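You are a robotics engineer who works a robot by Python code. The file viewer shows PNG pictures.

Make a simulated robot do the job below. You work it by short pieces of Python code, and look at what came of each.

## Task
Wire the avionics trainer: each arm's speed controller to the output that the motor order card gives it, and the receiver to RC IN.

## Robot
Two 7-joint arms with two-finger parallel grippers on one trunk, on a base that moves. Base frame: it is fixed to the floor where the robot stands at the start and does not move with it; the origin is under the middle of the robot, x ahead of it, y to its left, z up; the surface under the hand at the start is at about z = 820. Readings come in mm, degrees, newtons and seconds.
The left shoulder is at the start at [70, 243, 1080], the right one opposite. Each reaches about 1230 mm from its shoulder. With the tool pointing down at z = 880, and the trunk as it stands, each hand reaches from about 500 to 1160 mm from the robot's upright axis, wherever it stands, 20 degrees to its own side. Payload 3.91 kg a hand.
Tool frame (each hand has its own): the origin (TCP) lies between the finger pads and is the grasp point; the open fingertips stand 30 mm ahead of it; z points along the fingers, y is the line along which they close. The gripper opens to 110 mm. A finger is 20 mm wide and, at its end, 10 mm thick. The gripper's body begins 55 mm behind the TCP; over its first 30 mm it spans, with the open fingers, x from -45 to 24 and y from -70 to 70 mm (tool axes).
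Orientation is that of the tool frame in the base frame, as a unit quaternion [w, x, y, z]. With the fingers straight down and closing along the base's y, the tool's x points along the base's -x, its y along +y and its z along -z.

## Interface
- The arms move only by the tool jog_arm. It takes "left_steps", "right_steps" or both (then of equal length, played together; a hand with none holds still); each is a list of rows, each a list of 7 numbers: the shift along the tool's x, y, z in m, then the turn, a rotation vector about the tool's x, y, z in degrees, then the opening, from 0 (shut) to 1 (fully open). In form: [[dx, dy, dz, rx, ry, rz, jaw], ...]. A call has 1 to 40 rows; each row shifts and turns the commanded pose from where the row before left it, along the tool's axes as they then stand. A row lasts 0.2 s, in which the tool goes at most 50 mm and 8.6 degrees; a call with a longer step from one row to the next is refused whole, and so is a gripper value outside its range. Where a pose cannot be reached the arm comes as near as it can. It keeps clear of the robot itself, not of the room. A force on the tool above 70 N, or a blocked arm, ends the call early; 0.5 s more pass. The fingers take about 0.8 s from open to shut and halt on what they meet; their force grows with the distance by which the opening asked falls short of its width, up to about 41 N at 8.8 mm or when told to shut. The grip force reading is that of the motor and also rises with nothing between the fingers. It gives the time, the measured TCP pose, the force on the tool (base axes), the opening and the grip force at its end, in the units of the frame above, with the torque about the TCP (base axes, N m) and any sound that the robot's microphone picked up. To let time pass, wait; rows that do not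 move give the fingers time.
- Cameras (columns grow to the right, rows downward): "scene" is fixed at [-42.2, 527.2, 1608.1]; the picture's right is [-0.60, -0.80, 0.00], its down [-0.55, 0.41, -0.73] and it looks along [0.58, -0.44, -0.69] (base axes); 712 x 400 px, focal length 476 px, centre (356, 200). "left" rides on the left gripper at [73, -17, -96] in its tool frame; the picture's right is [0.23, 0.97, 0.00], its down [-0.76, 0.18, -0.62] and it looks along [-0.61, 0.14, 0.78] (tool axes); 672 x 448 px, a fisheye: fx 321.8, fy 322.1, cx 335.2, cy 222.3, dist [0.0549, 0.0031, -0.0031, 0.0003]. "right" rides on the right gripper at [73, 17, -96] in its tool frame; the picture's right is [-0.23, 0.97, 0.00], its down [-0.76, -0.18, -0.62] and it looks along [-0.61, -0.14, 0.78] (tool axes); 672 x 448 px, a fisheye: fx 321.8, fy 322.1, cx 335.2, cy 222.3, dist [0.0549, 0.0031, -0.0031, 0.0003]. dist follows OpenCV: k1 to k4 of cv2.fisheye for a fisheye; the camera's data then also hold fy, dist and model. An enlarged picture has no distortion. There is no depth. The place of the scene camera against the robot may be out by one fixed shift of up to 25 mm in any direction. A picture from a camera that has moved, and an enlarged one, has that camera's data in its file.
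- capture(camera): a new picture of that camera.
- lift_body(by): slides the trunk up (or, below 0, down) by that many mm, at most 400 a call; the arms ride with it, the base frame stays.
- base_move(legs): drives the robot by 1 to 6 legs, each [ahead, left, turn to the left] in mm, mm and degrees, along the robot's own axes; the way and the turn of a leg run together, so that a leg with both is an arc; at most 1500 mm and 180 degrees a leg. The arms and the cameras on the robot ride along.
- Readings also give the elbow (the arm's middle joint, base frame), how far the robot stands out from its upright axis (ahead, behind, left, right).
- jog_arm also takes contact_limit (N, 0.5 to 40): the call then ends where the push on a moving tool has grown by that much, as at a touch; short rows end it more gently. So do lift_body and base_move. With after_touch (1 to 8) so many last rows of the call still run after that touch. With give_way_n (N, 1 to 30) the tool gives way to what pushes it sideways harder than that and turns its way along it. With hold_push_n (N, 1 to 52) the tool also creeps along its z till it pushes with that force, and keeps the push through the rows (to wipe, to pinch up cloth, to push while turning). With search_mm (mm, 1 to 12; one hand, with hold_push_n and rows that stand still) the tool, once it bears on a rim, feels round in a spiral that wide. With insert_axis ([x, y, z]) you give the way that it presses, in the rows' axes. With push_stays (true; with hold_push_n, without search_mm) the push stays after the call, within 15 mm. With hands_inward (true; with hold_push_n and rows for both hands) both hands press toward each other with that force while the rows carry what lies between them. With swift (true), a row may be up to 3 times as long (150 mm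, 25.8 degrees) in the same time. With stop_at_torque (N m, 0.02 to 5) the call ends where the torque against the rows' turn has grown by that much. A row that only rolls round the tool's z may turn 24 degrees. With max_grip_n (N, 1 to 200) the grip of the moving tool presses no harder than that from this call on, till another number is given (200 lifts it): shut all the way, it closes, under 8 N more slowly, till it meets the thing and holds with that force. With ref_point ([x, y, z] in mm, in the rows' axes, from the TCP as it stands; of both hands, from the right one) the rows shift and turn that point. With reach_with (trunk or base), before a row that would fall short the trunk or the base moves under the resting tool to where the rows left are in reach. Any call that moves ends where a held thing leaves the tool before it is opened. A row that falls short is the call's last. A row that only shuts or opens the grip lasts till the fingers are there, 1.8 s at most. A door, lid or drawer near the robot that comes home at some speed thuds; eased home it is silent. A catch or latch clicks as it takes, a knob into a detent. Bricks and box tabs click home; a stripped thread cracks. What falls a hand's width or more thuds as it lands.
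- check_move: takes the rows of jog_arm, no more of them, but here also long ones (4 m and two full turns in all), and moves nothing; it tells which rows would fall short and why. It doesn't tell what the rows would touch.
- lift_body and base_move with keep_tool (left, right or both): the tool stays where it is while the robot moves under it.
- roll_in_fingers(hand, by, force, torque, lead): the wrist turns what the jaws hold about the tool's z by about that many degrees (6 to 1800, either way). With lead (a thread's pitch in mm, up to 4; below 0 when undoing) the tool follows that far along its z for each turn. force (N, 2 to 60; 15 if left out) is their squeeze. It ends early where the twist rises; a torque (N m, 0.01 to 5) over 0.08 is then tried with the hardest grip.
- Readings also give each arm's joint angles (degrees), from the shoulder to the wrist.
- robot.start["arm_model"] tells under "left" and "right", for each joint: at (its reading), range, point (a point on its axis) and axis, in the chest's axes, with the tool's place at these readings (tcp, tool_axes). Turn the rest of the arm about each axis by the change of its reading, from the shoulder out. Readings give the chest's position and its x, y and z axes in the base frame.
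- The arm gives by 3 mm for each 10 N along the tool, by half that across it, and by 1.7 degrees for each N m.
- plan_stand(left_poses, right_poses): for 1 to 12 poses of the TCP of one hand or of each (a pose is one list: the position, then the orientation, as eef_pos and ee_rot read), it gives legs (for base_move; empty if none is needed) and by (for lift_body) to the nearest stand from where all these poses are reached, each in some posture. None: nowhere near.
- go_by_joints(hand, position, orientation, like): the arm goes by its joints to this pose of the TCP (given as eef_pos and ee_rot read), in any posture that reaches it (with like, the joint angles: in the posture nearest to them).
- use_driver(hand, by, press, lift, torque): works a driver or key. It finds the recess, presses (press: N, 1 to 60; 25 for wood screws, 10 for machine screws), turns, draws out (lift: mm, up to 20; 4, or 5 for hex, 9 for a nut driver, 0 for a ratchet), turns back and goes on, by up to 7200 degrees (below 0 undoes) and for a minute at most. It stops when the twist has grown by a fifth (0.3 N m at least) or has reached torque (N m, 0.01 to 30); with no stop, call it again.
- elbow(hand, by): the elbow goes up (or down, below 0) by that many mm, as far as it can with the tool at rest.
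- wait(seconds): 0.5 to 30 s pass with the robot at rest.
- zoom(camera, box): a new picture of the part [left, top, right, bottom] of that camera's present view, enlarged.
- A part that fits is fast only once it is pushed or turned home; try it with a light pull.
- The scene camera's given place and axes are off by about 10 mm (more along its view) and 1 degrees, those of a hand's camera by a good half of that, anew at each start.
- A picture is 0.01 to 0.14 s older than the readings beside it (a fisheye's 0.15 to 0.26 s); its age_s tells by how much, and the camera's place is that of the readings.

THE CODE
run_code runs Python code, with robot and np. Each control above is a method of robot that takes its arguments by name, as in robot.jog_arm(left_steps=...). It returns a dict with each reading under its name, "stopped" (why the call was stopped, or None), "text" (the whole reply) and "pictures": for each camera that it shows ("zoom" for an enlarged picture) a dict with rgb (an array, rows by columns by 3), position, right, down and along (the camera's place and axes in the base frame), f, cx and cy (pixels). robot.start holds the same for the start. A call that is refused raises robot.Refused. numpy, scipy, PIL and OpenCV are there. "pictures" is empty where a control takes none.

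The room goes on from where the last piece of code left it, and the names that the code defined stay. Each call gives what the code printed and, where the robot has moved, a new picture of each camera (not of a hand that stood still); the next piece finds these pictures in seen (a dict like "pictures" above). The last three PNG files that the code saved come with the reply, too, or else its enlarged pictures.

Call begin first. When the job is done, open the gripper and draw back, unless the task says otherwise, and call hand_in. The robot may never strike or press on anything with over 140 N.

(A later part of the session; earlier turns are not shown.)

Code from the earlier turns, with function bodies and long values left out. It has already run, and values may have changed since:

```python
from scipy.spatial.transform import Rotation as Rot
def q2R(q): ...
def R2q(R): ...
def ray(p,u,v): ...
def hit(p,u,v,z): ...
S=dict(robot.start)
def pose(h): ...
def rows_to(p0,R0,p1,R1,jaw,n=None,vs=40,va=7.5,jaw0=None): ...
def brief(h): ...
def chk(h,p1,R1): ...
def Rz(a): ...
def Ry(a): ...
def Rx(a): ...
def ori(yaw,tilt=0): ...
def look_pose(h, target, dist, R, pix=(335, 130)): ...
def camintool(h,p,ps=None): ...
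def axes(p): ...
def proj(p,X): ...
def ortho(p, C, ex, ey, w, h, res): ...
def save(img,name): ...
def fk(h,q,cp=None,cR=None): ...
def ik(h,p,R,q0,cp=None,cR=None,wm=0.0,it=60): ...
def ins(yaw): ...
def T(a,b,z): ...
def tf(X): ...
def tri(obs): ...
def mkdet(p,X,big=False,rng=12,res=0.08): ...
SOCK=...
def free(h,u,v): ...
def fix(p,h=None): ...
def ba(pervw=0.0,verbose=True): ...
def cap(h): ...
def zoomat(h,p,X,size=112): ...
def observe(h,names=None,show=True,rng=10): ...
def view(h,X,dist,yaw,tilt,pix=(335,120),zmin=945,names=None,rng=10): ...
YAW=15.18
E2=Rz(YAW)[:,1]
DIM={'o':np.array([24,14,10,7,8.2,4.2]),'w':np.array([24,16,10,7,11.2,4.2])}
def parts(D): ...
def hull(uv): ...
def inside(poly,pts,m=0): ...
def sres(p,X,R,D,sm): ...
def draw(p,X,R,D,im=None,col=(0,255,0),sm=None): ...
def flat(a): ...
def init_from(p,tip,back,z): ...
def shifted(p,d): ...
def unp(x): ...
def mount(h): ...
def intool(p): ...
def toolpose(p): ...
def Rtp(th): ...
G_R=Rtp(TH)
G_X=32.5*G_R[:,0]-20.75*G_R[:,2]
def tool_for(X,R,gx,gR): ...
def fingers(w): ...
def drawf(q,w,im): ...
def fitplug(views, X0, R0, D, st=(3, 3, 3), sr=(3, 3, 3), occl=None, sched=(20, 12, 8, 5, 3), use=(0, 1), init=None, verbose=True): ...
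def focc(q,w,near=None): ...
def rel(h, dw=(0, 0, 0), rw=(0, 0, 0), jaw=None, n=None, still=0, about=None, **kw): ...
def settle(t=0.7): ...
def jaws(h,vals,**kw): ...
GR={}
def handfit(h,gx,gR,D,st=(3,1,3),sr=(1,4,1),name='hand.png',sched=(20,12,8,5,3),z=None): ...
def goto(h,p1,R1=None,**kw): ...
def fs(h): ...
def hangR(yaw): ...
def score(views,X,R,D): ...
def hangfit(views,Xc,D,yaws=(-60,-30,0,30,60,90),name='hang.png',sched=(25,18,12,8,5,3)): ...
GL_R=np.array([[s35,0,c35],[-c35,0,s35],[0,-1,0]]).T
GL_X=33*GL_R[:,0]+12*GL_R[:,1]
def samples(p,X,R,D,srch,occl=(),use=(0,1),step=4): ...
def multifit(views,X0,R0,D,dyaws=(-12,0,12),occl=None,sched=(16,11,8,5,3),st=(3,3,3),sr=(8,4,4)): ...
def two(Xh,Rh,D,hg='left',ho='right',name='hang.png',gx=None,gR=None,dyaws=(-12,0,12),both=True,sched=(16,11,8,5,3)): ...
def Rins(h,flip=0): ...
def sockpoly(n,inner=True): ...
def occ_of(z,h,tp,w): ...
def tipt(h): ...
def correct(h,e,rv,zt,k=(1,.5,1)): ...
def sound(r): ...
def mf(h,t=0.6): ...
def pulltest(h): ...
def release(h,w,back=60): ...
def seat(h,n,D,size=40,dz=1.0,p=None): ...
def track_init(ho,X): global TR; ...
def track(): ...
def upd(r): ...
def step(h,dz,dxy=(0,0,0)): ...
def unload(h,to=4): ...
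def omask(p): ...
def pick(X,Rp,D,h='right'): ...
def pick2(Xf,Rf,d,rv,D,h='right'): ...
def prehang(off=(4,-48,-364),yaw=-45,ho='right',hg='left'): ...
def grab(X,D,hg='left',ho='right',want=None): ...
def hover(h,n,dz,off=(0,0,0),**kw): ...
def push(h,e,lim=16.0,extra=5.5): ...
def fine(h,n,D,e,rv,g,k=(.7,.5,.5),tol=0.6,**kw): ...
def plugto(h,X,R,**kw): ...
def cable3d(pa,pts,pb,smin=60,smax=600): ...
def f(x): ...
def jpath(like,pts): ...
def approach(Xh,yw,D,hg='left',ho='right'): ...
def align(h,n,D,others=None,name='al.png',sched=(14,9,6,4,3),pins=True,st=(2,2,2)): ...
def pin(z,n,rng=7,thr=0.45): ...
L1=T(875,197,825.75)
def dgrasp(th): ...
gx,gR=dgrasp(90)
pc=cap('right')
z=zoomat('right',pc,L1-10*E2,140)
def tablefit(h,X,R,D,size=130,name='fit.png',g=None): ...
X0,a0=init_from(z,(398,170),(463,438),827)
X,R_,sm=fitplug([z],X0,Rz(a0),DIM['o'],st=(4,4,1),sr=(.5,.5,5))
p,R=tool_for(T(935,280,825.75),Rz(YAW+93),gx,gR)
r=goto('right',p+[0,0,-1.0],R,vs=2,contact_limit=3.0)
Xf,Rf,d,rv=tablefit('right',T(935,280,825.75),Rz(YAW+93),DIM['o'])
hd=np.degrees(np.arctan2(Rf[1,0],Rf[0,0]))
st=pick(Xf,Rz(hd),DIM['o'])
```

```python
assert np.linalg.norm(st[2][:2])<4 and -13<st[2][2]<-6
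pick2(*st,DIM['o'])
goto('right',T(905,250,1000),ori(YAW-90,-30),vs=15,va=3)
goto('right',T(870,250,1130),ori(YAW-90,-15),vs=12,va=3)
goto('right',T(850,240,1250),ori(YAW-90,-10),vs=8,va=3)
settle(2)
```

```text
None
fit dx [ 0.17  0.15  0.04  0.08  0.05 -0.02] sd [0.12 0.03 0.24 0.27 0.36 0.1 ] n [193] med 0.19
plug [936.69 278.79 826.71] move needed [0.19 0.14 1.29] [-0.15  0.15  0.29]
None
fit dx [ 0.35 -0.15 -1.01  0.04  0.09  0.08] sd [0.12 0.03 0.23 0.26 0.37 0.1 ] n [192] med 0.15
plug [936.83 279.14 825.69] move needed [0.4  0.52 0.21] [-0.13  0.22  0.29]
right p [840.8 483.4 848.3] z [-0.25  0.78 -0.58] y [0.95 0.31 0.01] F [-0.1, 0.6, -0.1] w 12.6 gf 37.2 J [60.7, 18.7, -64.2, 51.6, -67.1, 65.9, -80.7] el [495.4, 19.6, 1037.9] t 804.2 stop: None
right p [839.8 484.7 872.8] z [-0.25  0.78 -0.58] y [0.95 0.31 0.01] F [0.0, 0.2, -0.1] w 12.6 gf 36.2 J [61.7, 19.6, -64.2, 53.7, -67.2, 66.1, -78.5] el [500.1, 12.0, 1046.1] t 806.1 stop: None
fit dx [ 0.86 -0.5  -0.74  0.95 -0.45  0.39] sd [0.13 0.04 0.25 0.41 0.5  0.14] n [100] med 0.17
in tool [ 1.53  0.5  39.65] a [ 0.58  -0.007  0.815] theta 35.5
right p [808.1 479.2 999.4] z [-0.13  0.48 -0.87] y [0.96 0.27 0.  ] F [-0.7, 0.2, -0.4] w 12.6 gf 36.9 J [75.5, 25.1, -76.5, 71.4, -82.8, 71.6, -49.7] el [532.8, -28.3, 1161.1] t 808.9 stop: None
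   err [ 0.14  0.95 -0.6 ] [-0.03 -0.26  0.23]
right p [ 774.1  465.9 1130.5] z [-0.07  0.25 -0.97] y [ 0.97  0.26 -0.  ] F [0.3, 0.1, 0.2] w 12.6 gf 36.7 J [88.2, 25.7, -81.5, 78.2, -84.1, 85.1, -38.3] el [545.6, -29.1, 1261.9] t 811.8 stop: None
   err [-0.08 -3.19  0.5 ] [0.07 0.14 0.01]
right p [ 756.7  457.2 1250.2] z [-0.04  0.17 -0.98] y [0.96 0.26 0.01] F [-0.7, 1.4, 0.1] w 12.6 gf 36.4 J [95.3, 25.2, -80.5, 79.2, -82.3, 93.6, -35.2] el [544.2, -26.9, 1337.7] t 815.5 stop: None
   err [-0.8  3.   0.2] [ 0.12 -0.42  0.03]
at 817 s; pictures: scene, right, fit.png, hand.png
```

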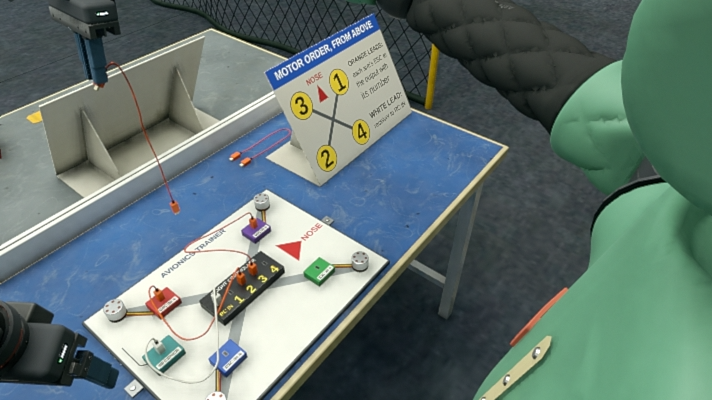

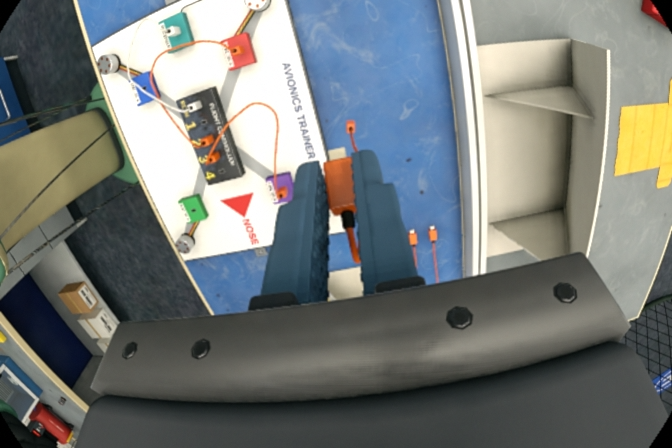

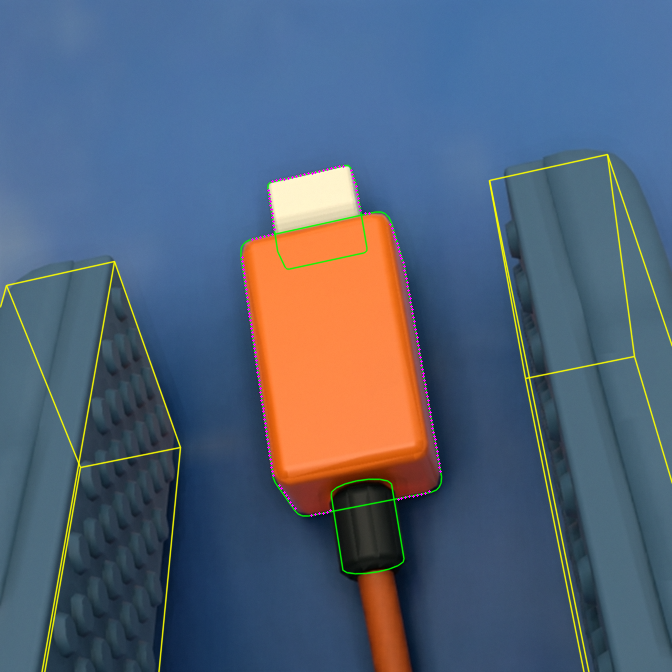

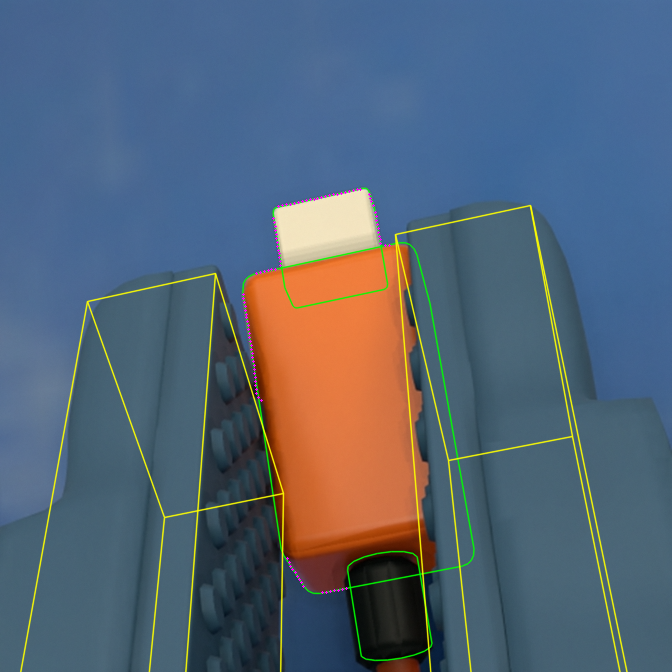

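```python
goto('right',T(830,230,1355),ori(YAW-90,-10),vs=12)
goto('right',T(760,190,1355),ori(YAW-145,-10),vs=10,va=3)
goto('right',T(690,160,1355),ori(YAW-200,-10),vs=10,va=3)
z,zr,Xe=prehang(off=(-45,16,-364),yaw=-45)
```

```text
right p [ 741.6  439.8 1356.9] z [-0.05  0.17 -0.98] y [ 0.97  0.26 -0.01] F [0.5, 0.1, -0.7] w 12.6 gf 36.4 J [100.9, 25.2, -77.3, 77.7, -77.8, 100.4, -34.3] el [538.0, -26.5, 1386.7] t 819.8 stop: None
   err [0.79 0.49 1.9 ] [-0.15  0.37 -0.06]
right p [ 683.   380.9 1353. ] z [ 0.11  0.13 -0.98] y [ 0.77 -0.64  0.  ] F [0.2, 0.0, -0.4] w 12.6 gf 36.8 J [104.6, 34.1, -81.3, 94.6, -81.3, 96.4, 26.8] el [516.2, -110.4, 1403.4] t 824.0 stop: None
   err [-0.73 -1.48 -2.  ] [-0.1  -0.06  0.06]
right p [ 624.4  334.9 1355.6] z [ 0.17 -0.02 -0.98] y [-0.08 -1.    0.  ] F [-0.6, 0.8, -0.7] w 12.6 gf 36.4 J [110.0, 37.8, -85.8, 104.5, -80.9, 101.2, 86.5] el [496.2, -146.9, 1436.2] t 828.1 stop: None
   err [ 0.37 -0.2   0.6 ] [-0.18  0.01  0.31]
left p [ 501.1  380.2 1023.6] z [ 0.5  -0.28 -0.82] y [0.5  0.87 0.01] F [-0.2, -0.5, -0.2] w 60.6 gf 0.0 J [88.0, 36.6, -99.9, 128.2, 52.2, -60.8, 57.1] el [250.7, 909.5, 1259.9] t 831.4 stop: None
   err [-0.2  -1.62 -1.  ] [ 0.43 -0.03 -0.05]
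at 836 s; pictures: scene, right, left, pre.png
```

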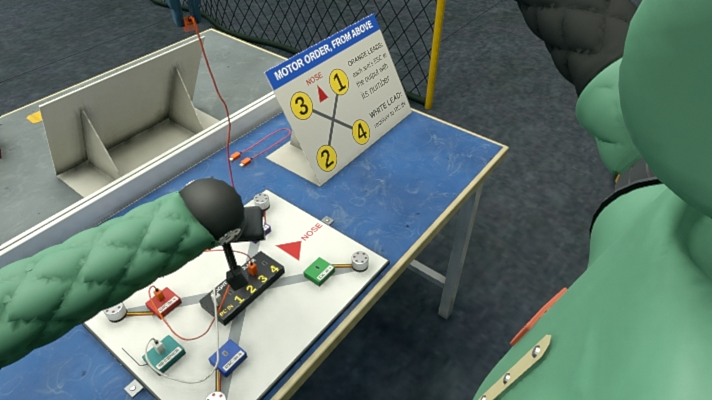

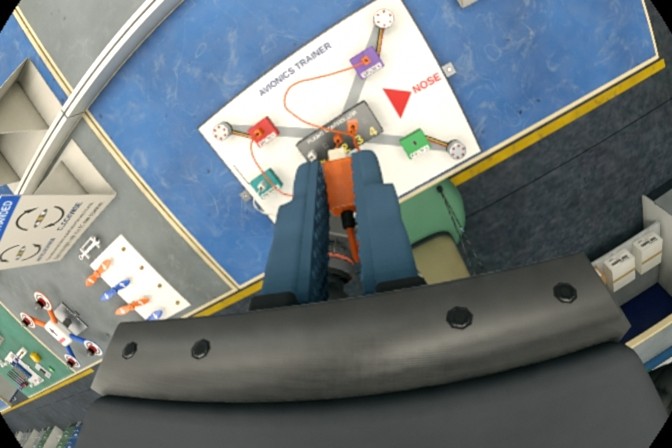

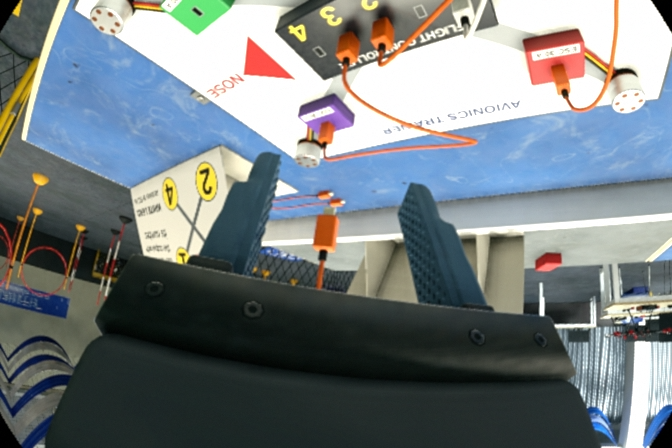

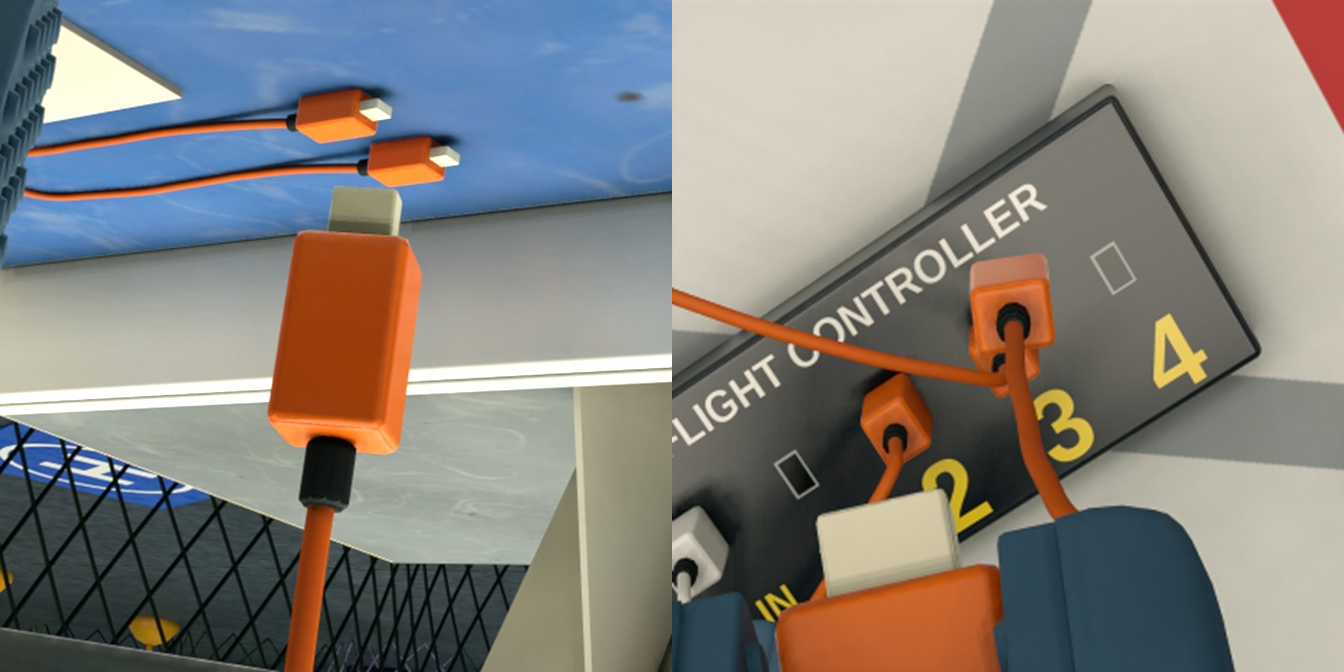

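```python
p,R=pose('left');goto('left',p-30*hangR(-45)[:,1],R,vs=15)
goto('right',T(655,135,1355),ori(YAW-268,-10),vs=8,va=3)
z,zr,Xe=prehang(off=(-2,48,-364),yaw=-15)
```

```text
left p [ 476.2  398.4 1023.9] z [ 0.5  -0.28 -0.82] y [0.5  0.87 0.01] F [0.4, -0.2, 0.9] w 60.6 gf 0.0 J [87.6, 39.5, -100.0, 131.4, 51.1, -61.3, 57.3] el [230.5, 925.1, 1254.5] t 839.3 stop: None
   err [2.63 2.58 0.9 ] [0. 0. 0.]
right p [ 596.5  303.2 1353.1] z [ 0.05 -0.17 -0.98] y [-0.95 -0.3   0.01] F [0.3, 0.3, -0.5] w 12.6 gf 36.3 J [124.5, 37.1, -104.2, 105.6, -67.0, 99.0, 151.8] el [450.4, -153.6, 1529.1] t 845.1 stop: None
   err [-0.3  1.4 -1.9] [-0.14  0.3   0.43]
left p [ 496.2  347.3 1023.1] z [ 0.57  0.   -0.82] y [-0.01  1.   -0.  ] F [-0.6, -0.3, -0.1] w 60.6 gf 0.0 J [84.4, 27.2, -96.6, 128.0, 44.8, -84.7, 90.1] el [312.2, 838.7, 1222.6] t 846.6 stop: None
   err [ 1.2  -1.43  1.  ] [-0.25 -0.02  0.22]
at 851 s; pictures: scene, right, left, pre.png
```

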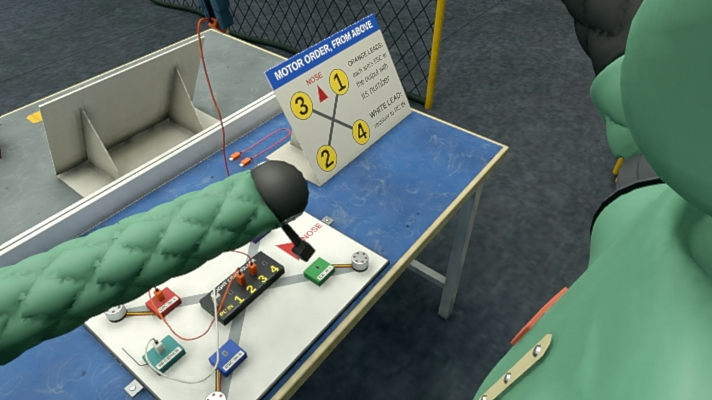

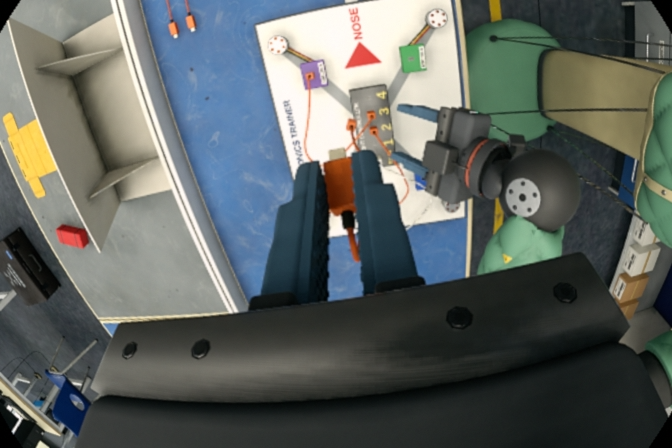

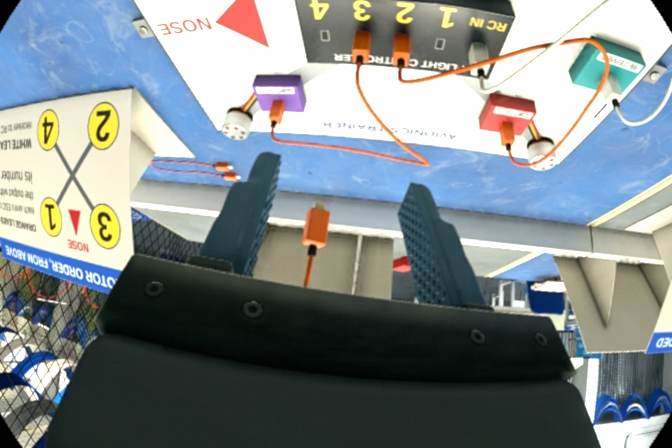

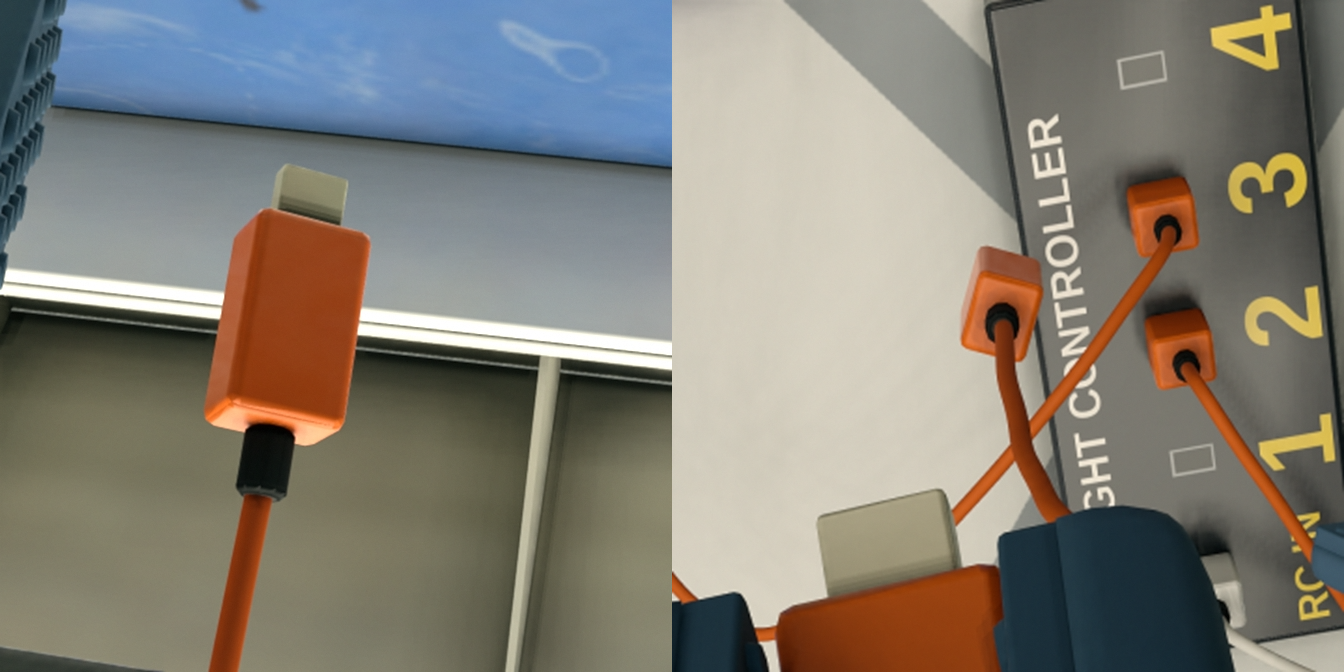

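```python
Xc,e=tri([(z,288,325),(zr,330,303)]);print(tf(Xc),e)
Xh,Rh,yw=hangfit([z,zr],Xc,DIM['o'],yaws=(-125,-115,-105),name='h1.png')
if yw>0: yw-=180
for y in(-50,-85):
    Rh0=hangR(y);p,R=tool_for(Xh,Rh0,GL_X,GL_R);goto('left',p-80*Rh0[:,1],R,jaw=0.5,vs=15,va=5)
Xh,Rh=approach(Xh,yw,DIM['o'])
```

```text
[ 652.83  177.58 1000.11] [0.7616595433430599, 0.7616595433430265]
fit dx [-0.01 -0.    0.02  0.27 -0.08  0.03] sd [0.05 0.04 0.09 0.53 0.33 0.17] n [152, 43] med 0.63
score 114 X [652.33 178.37 988.83] a [-0.05  0.01 -1.  ] yaw 65.5
left p [ 507.8  395.4 1023. ] z [ 0.47 -0.33 -0.82] y [ 0.57  0.82 -0.  ] F [-0.7, 0.3, 0.3] w 54.6 gf 0.0 J [88.0, 38.9, -100.0, 127.1, 55.3, -56.4, 49.2] el [238.5, 920.3, 1257.5] t 855.0 stop: None
   err [ 0.47 -0.09  1.17] [-0.19  0.05  0.21]
left p [ 551.1  430.7 1021.1] z [ 0.19 -0.54 -0.82] y [ 0.94  0.34 -0.  ] F [-0.1, -0.8, 0.1] w 54.6 gf 0.0 J [90.0, 41.0, -101.2, 114.6, 93.4, -45.4, -14.8] el [221.8, 934.4, 1273.5] t 856.9 stop: None
   err [-0.02  1.39 -0.73] [ 0.03  0.15 -0.23]
left p [ 595.4  422.5 1021.6] z [-0.09 -0.57 -0.82] y [ 0.99 -0.16 -0.  ] F [0.0, -0.7, -0.4] w 54.6 gf 0.1 J [86.9, 34.7, -95.4, 100.8, 114.6, -61.2, -56.7] el [264.8, 895.5, 1245.8] t 858.6 stop: None
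   err [-0.68 -1.39 -0.23] [-0.01  0.15  0.04]
left p [ 591.8  391.2 1020.2] z [-0.09 -0.57 -0.82] y [ 0.99 -0.16  0.01] F [-0.4, -0.4, 0.1] w 49.6 gf 0.2 J [86.9, 32.5, -96.0, 101.7, 112.7, -59.1, -53.8] el [279.0, 881.2, 1249.6] t 859.8 stop: None
   err [ 1.37  1.85 -1.63] [-0.05 -0.36  0.03]
inliers 154 of [172]
X [654.21 182.13 990.73] a [-0.  0. -1.] yaw -112.8 in tool [-17.61  -0.69  48.59] need [ -5.53 -29.72   3.18] [-0.02  0.77  1.7 ]
inliers 174 of [201]
X [653.01 177.3  988.22] a [ 0.    0.02 -1.  ] yaw -114.7 in tool [ 7.57  0.26 37.24] need [ 0.2  -3.95 -1.6 ] [ 1.32  0.37 -0.97]
at 866 s; pictures: scene, left, h1.png, h0.png, hang.png
```

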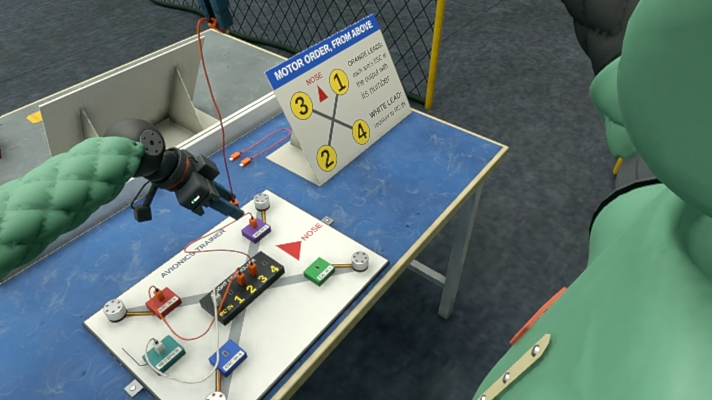

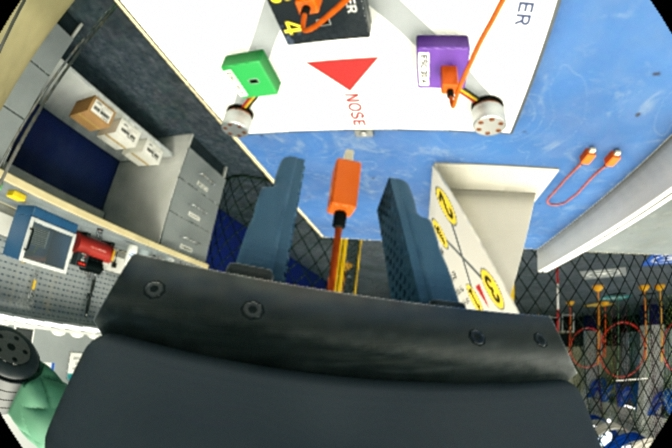

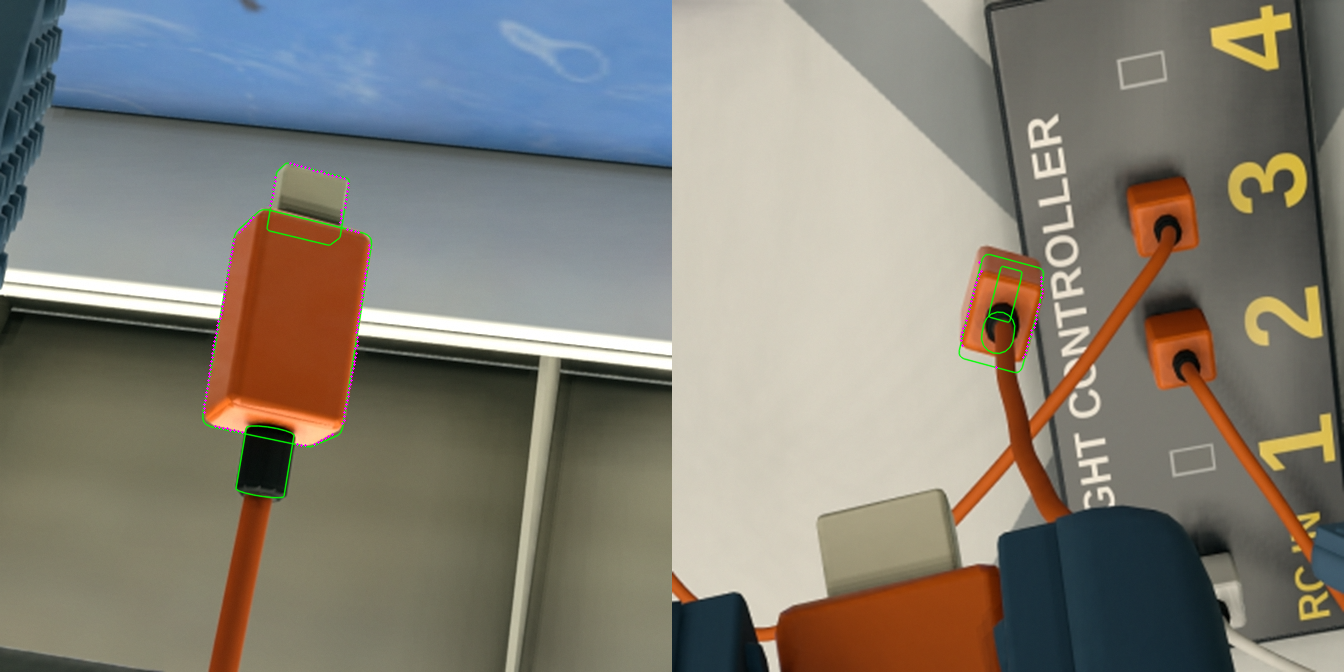

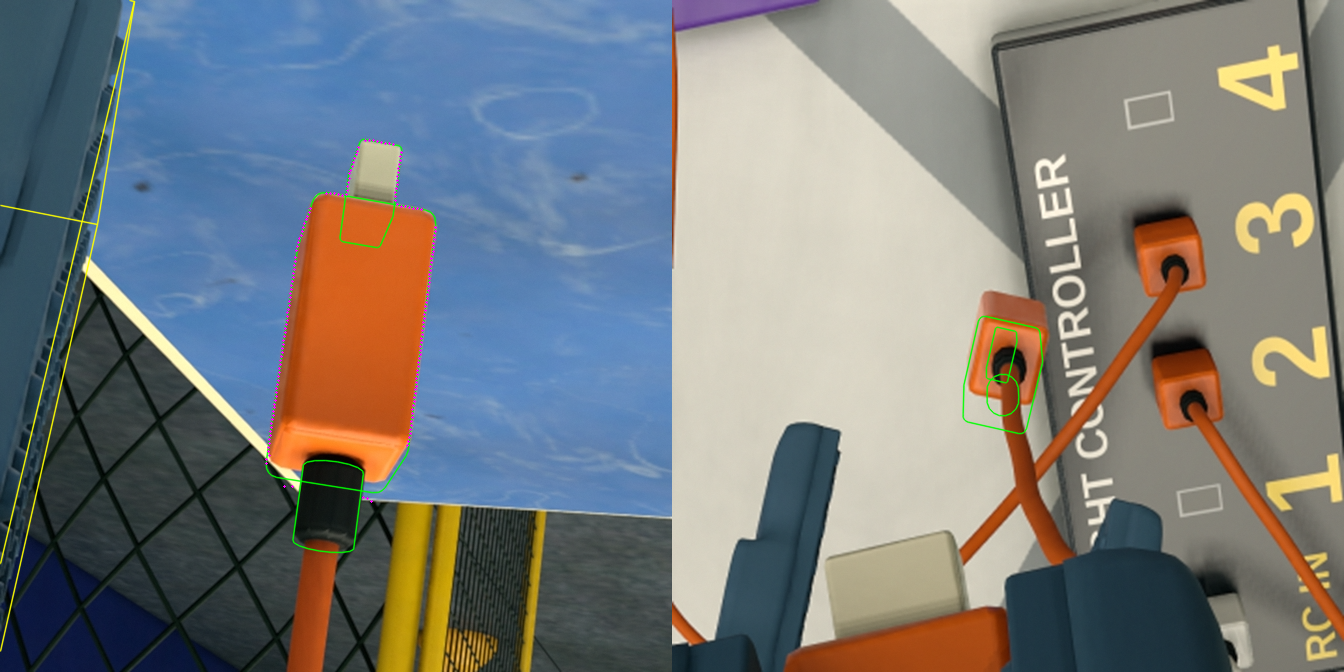

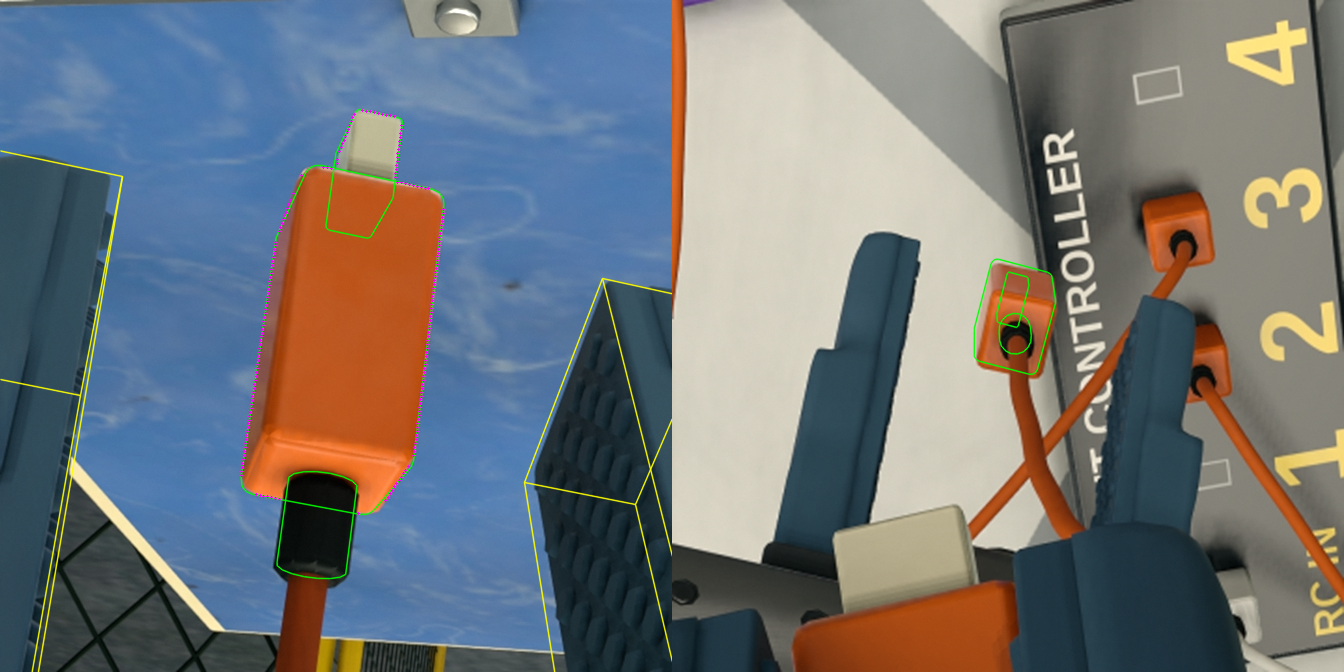

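```python
import inspect
rel('left',[0.1,-2.5,-1],n=2)
jaws('left',[0.26,0.18,0.08,0,0,0,0]);settle();brief('left')
GR['left']=handfit('left',GL_X,GL_R,DIM['o'],st=(3,3,1),sr=(.5,.5,2))
print(GR['right'])
```

```text
left p [ 584.8  357.4 1022.8] z [-0.09 -0.57 -0.82] y [ 0.99 -0.15 -0.  ] F [-0.3, 0.4, 0.3] w 10.7 gf 37.2 J [87.1, 30.1, -96.4, 102.3, 111.6, -57.7, -49.8] el [293.7, 860.9, 1249.2] t 872.1 stop: None
fit dx [-0.64 -1.24  0.48 -0.21  0.21  0.02] sd [0.56 0.93 0.16 0.42 0.31 0.59] n [66] med 0.31
in tool [ 9.75 -0.48 32.68] a [0.573 0.004 0.819] theta 35.0
(array([ 1.53,  0.5 , 39.65]), array([[ 0.58,  0.01,  0.81],
       [-0.01, -1.  ,  0.02],
       [ 0.81, -0.02, -0.58]]))
at 872 s; pictures: scene, left, hand.png
```

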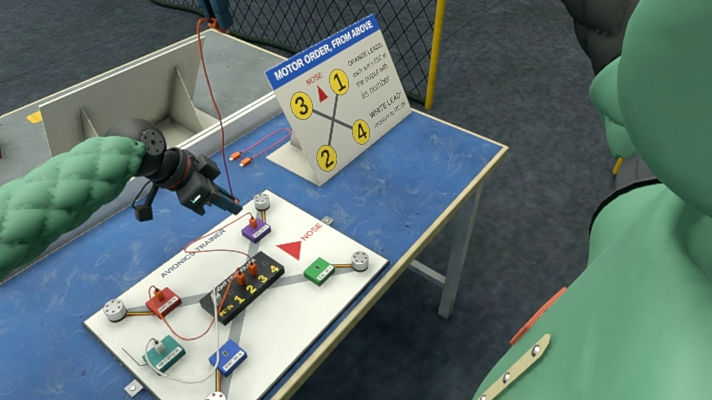

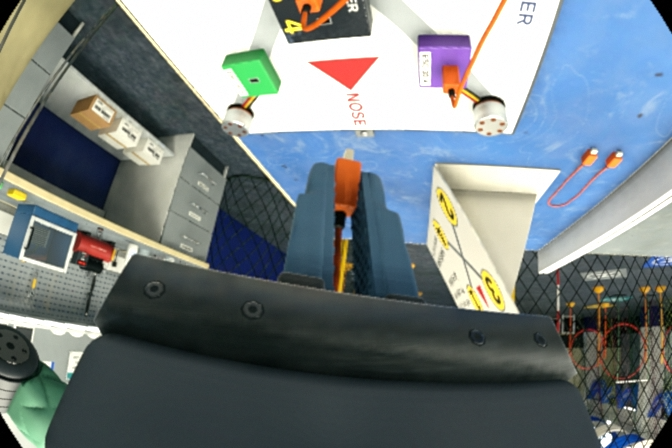

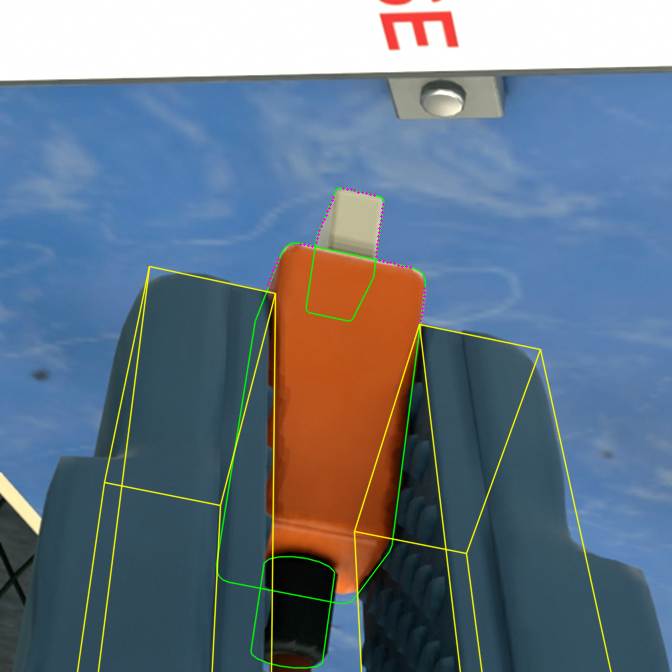

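```python
def plugpos(h):
    p,R=pose(h);return p+R@GR[h][0]
def showAB():
    a,b=plugpos('right'),plugpos('left');print('A',tf(a),'B',tf(b),'dist %.0f'%np.linalg.norm(a-b))
showAB()
p,R=pose('right');goto('right',p+T(-30,-40,-100),R,vs=20);showAB()
Rl=Rot.from_euler('z',-60,degrees=True).as_matrix()@Rins('left')
plugto('left',T(620,260,990),Rl,vs=15,va=5);showAB();brief('left')
print(chk('right',SOCK['G']+T(0,0,250)-Rins('right')@GR['right'][0],Rins('right')))
plugto('right',T(560,100,1130),Rins('right'),vs=20,va=5);showAB();brief('right')
```

```text
A [ 653.28  127.65 1315.32] B [653.17 182.21 990.43] dist 329
right p [ 576.8  255.1 1253.7] z [ 0.05 -0.17 -0.99] y [-0.95 -0.3   0.01] F [-0.3, 0.3, 0.7] w 12.6 gf 36.0 J [120.6, 43.3, -107.8, 115.2, -73.1, 93.5, 154.6] el [452.7, -201.7, 1484.6] t 874.2 stop: None
   err [ 0.08 -0.94 -0.4 ] [0.16 0.02 0.  ]
A [ 623.12   86.83 1214.9 ] B [652.9  181.97 990.93] dist 245
left p [ 522.2  421.6 1021.1] z [ 0.4  -0.41 -0.82] y [ 0.71  0.71 -0.01] F [0.6, 0.5, 0.0] w 10.5 gf 37.4 J [93.0, 41.2, -105.0, 123.8, 66.2, -46.3, 32.0] el [220.0, 933.0, 1290.0] t 877.5 stop: None
   err [-0.91  0.3  -1.26] [-0.12  0.04 -0.08]
A [ 625.09   90.22 1214.62] B [619.15 260.46 988.75] dist 283
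left p [ 522.2  421.6 1021.1] z [ 0.4  -0.41 -0.82] y [ 0.71  0.71 -0.01] F [0.6, 0.5, 0.0] w 10.5 gf 37.4 J [93.0, 41.2, -105.0, 123.8, 66.2, -46.3, 32.0] el [220.0, 933.0, 1290.0] t 877.5 stop: None
every row is in reach
right p [ 520.7  220.  1163.5] z [-0.16  0.56 -0.81] y [-0.96 -0.28  0.  ] F [-0.3, -1.0, -1.1] w 12.6 gf 36.4 J [103.2, 65.6, -100.4, 126.4, -64.1, 58.0, 142.7] el [375.0, -358.4, 1339.7] t 880.0 stop: None
   err [-0.32 -2.45  0.32] [ 0.46 -0.04 -0.17]
A [ 559.21   97.98 1130.48] B [618.29 259.96 989.95] dist 222
right p [ 520.7  220.  1163.5] z [-0.16  0.56 -0.81] y [-0.96 -0.28  0.  ] F [-0.3, -1.0, -1.1] w 12.6 gf 36.4 J [103.2, 65.6, -100.4, 126.4, -64.1, 58.0, 142.7] el [375.0, -358.4, 1339.7] t 880.0 stop: None
at 880 s; pictures: scene, right, left
```

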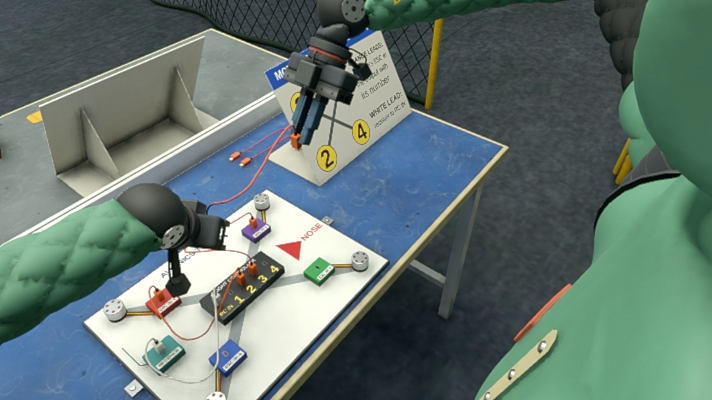

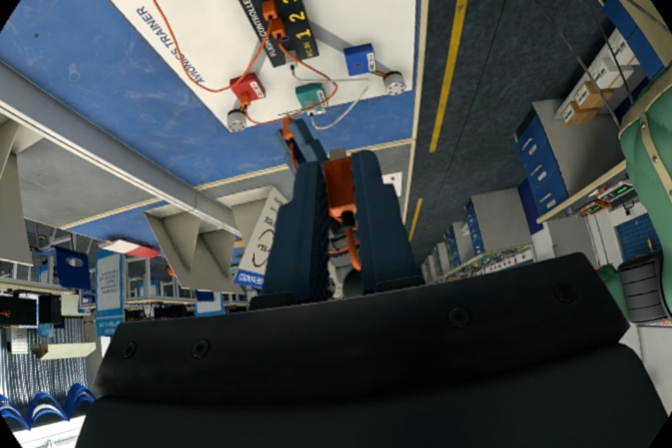

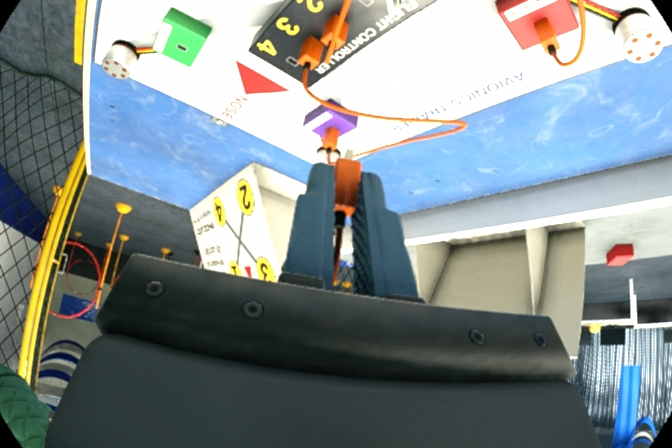

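```python
Rl=Rot.from_euler('z',-65,degrees=True).as_matrix()@Rins('left')
plugto('left',T(570,260,990),Rl,vs=15,va=5)
hover('right','G',110,vs=15);showAB();settle()
z=zoomat('scene',cap('scene'),T(570,190,930),200);save(z['rgb'],'a.png')
```

```text
left p [ 478.2  407.6 1022.7] z [ 0.37 -0.44 -0.82] y [ 0.76  0.65 -0.  ] F [-0.5, 0.1, 0.2] w 10.5 gf 36.9 J [91.8, 42.3, -105.6, 128.2, 64.4, -46.1, 30.6] el [209.7, 943.4, 1293.0] t 882.0 stop: None
   err [ 2.62 -1.2   0.34] [-0.01  0.02  0.38]
right p [488.2 217.9 991.3] z [-0.16  0.56 -0.82] y [-0.96 -0.27  0.01] F [-0.6, 0.0, 0.0] w 12.6 gf 36.6 J [91.3, 65.1, -108.0, 128.4, -79.3, 46.2, 142.7] el [384.3, -356.2, 1275.7] t 884.7 stop: None
   err [-0.34 -0.48 -1.84] [-0.07 -0.09 -0.25]
A [527.27 104.16 958.08] B [574.05 260.17 989.64] dist 166
at 885 s; pictures: scene, right, left, a.png
```

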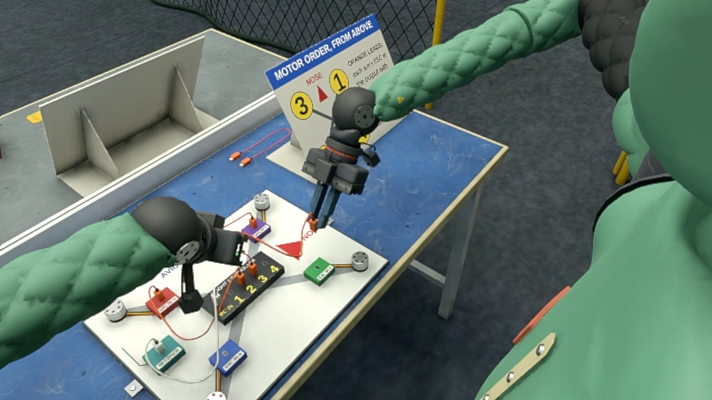

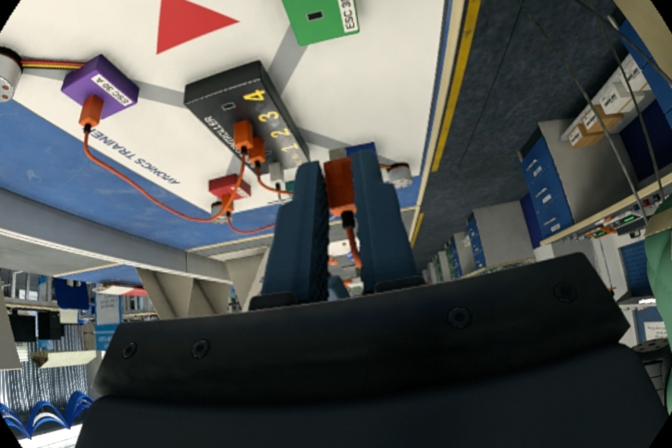

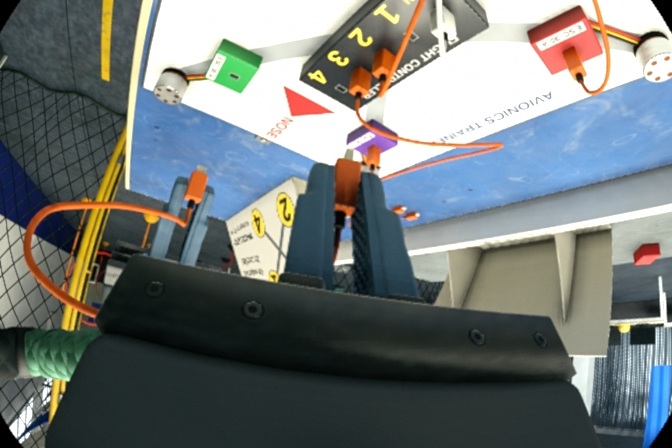

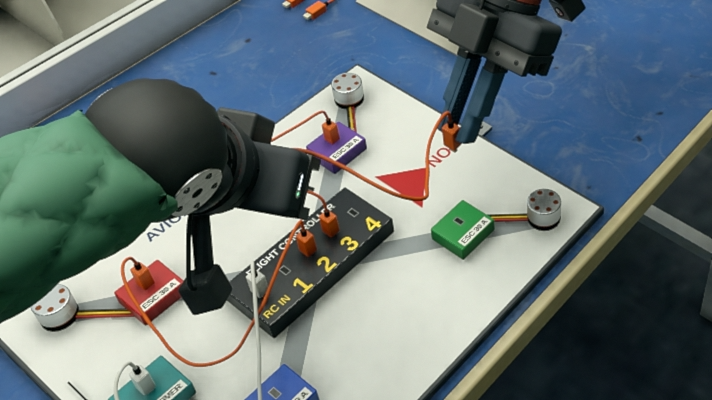

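```python
hover('right','G',17,vs=10);showAB();settle()
e,rv,g=align('right','G',DIM['o'])
```

```text
right p [489.6 218.1 900.6] z [-0.17  0.55 -0.82] y [-0.96 -0.28  0.01] F [-0.1, -0.3, -0.3] w 12.6 gf 36.6 J [85.3, 62.2, -112.2, 124.0, -83.8, 39.8, 139.4] el [396.8, -339.3, 1249.6] t 887.8 stop: None
   err [ 1.06 -0.28  0.46] [-0.15  0.11  0.42]
A [528.3  103.96 867.38] B [574.08 260.27 989.74] dist 204
pin right G shift [0.32 0.11 0.07] score 0.89
pin left G shift [ 0.8   0.78 -0.55] score 0.96
inliers [70, 56] [82, 86]
tip-socket (e1,e2,z) [ 2.32 -0.84 11.87] turn needed (e1,e2,z) [ 0.99  0.24 -0.69] in tool [ 2.26  0.73 38.2 ] theta 36.4
at 889 s; pictures: scene, right, al.png
```

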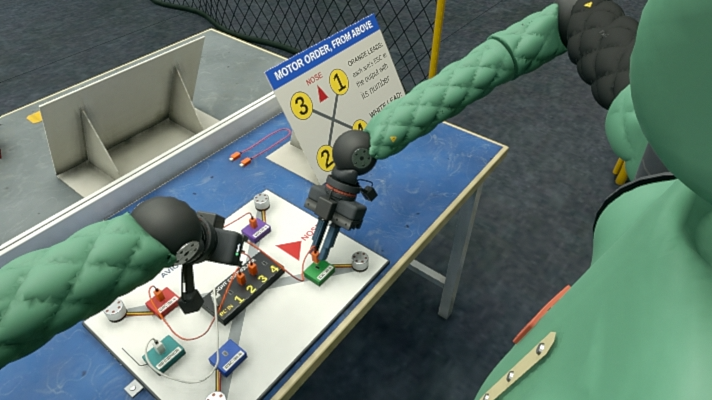

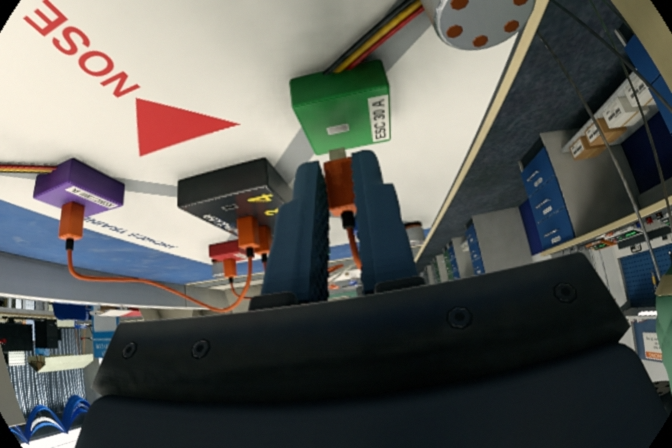

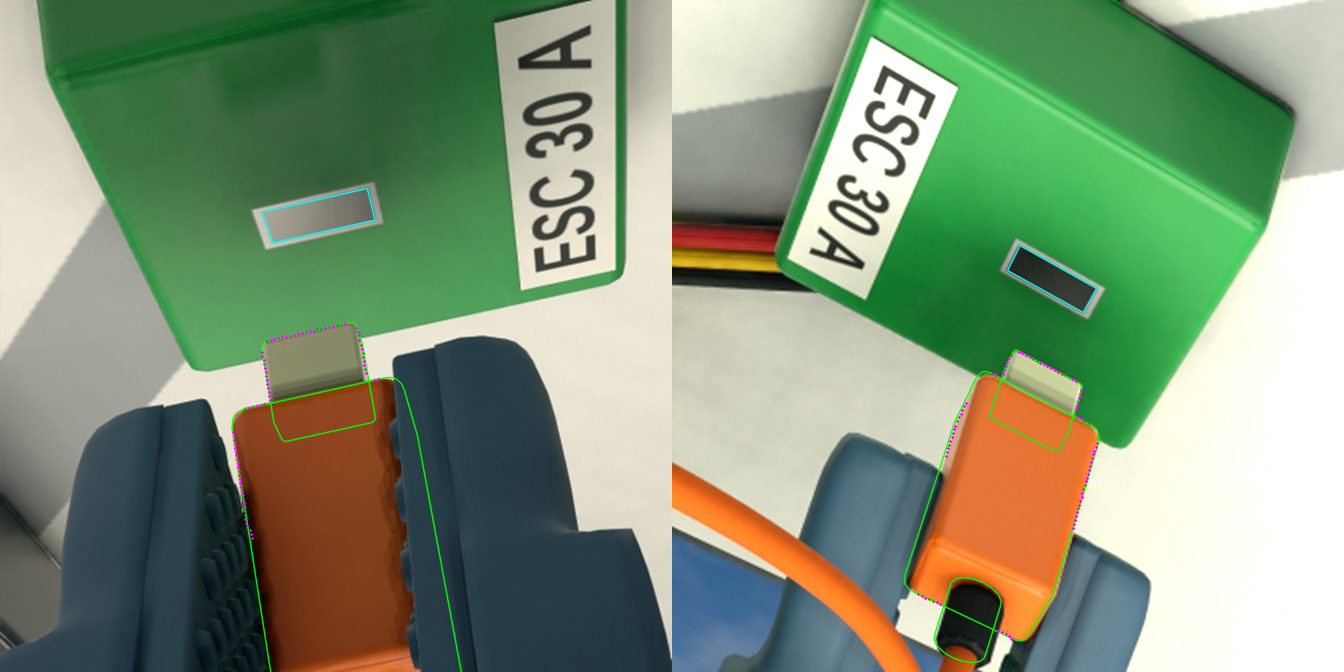

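```python
e,rv,g=fine('right','G',DIM['o'],e,rv,g)
```

```text
pin right G shift [-1.39 -0.53 -0.52] score 0.85
pin left G shift [ 0.75  0.82 -0.62] score 0.83
inliers [61, 60] [81, 96]
tip-socket (e1,e2,z) [-1.06 -0.25  3.94] turn needed (e1,e2,z) [ 1.01  0.05 -0.69] in tool [ 1.68  0.63 38.92] theta 36.9
pin right G shift [-0.42  0.19  0.47] score 0.79
pin left G shift [ 0.72  0.72 -0.52] score 0.80
inliers [64, 53] [87, 95]
tip-socket (e1,e2,z) [-0.15 -0.11  2.77] turn needed (e1,e2,z) [0.19 0.24 0.44] in tool [ 2.5   0.66 38.7 ] theta 36.4
at 892 s; pictures: scene, right, al.png
```

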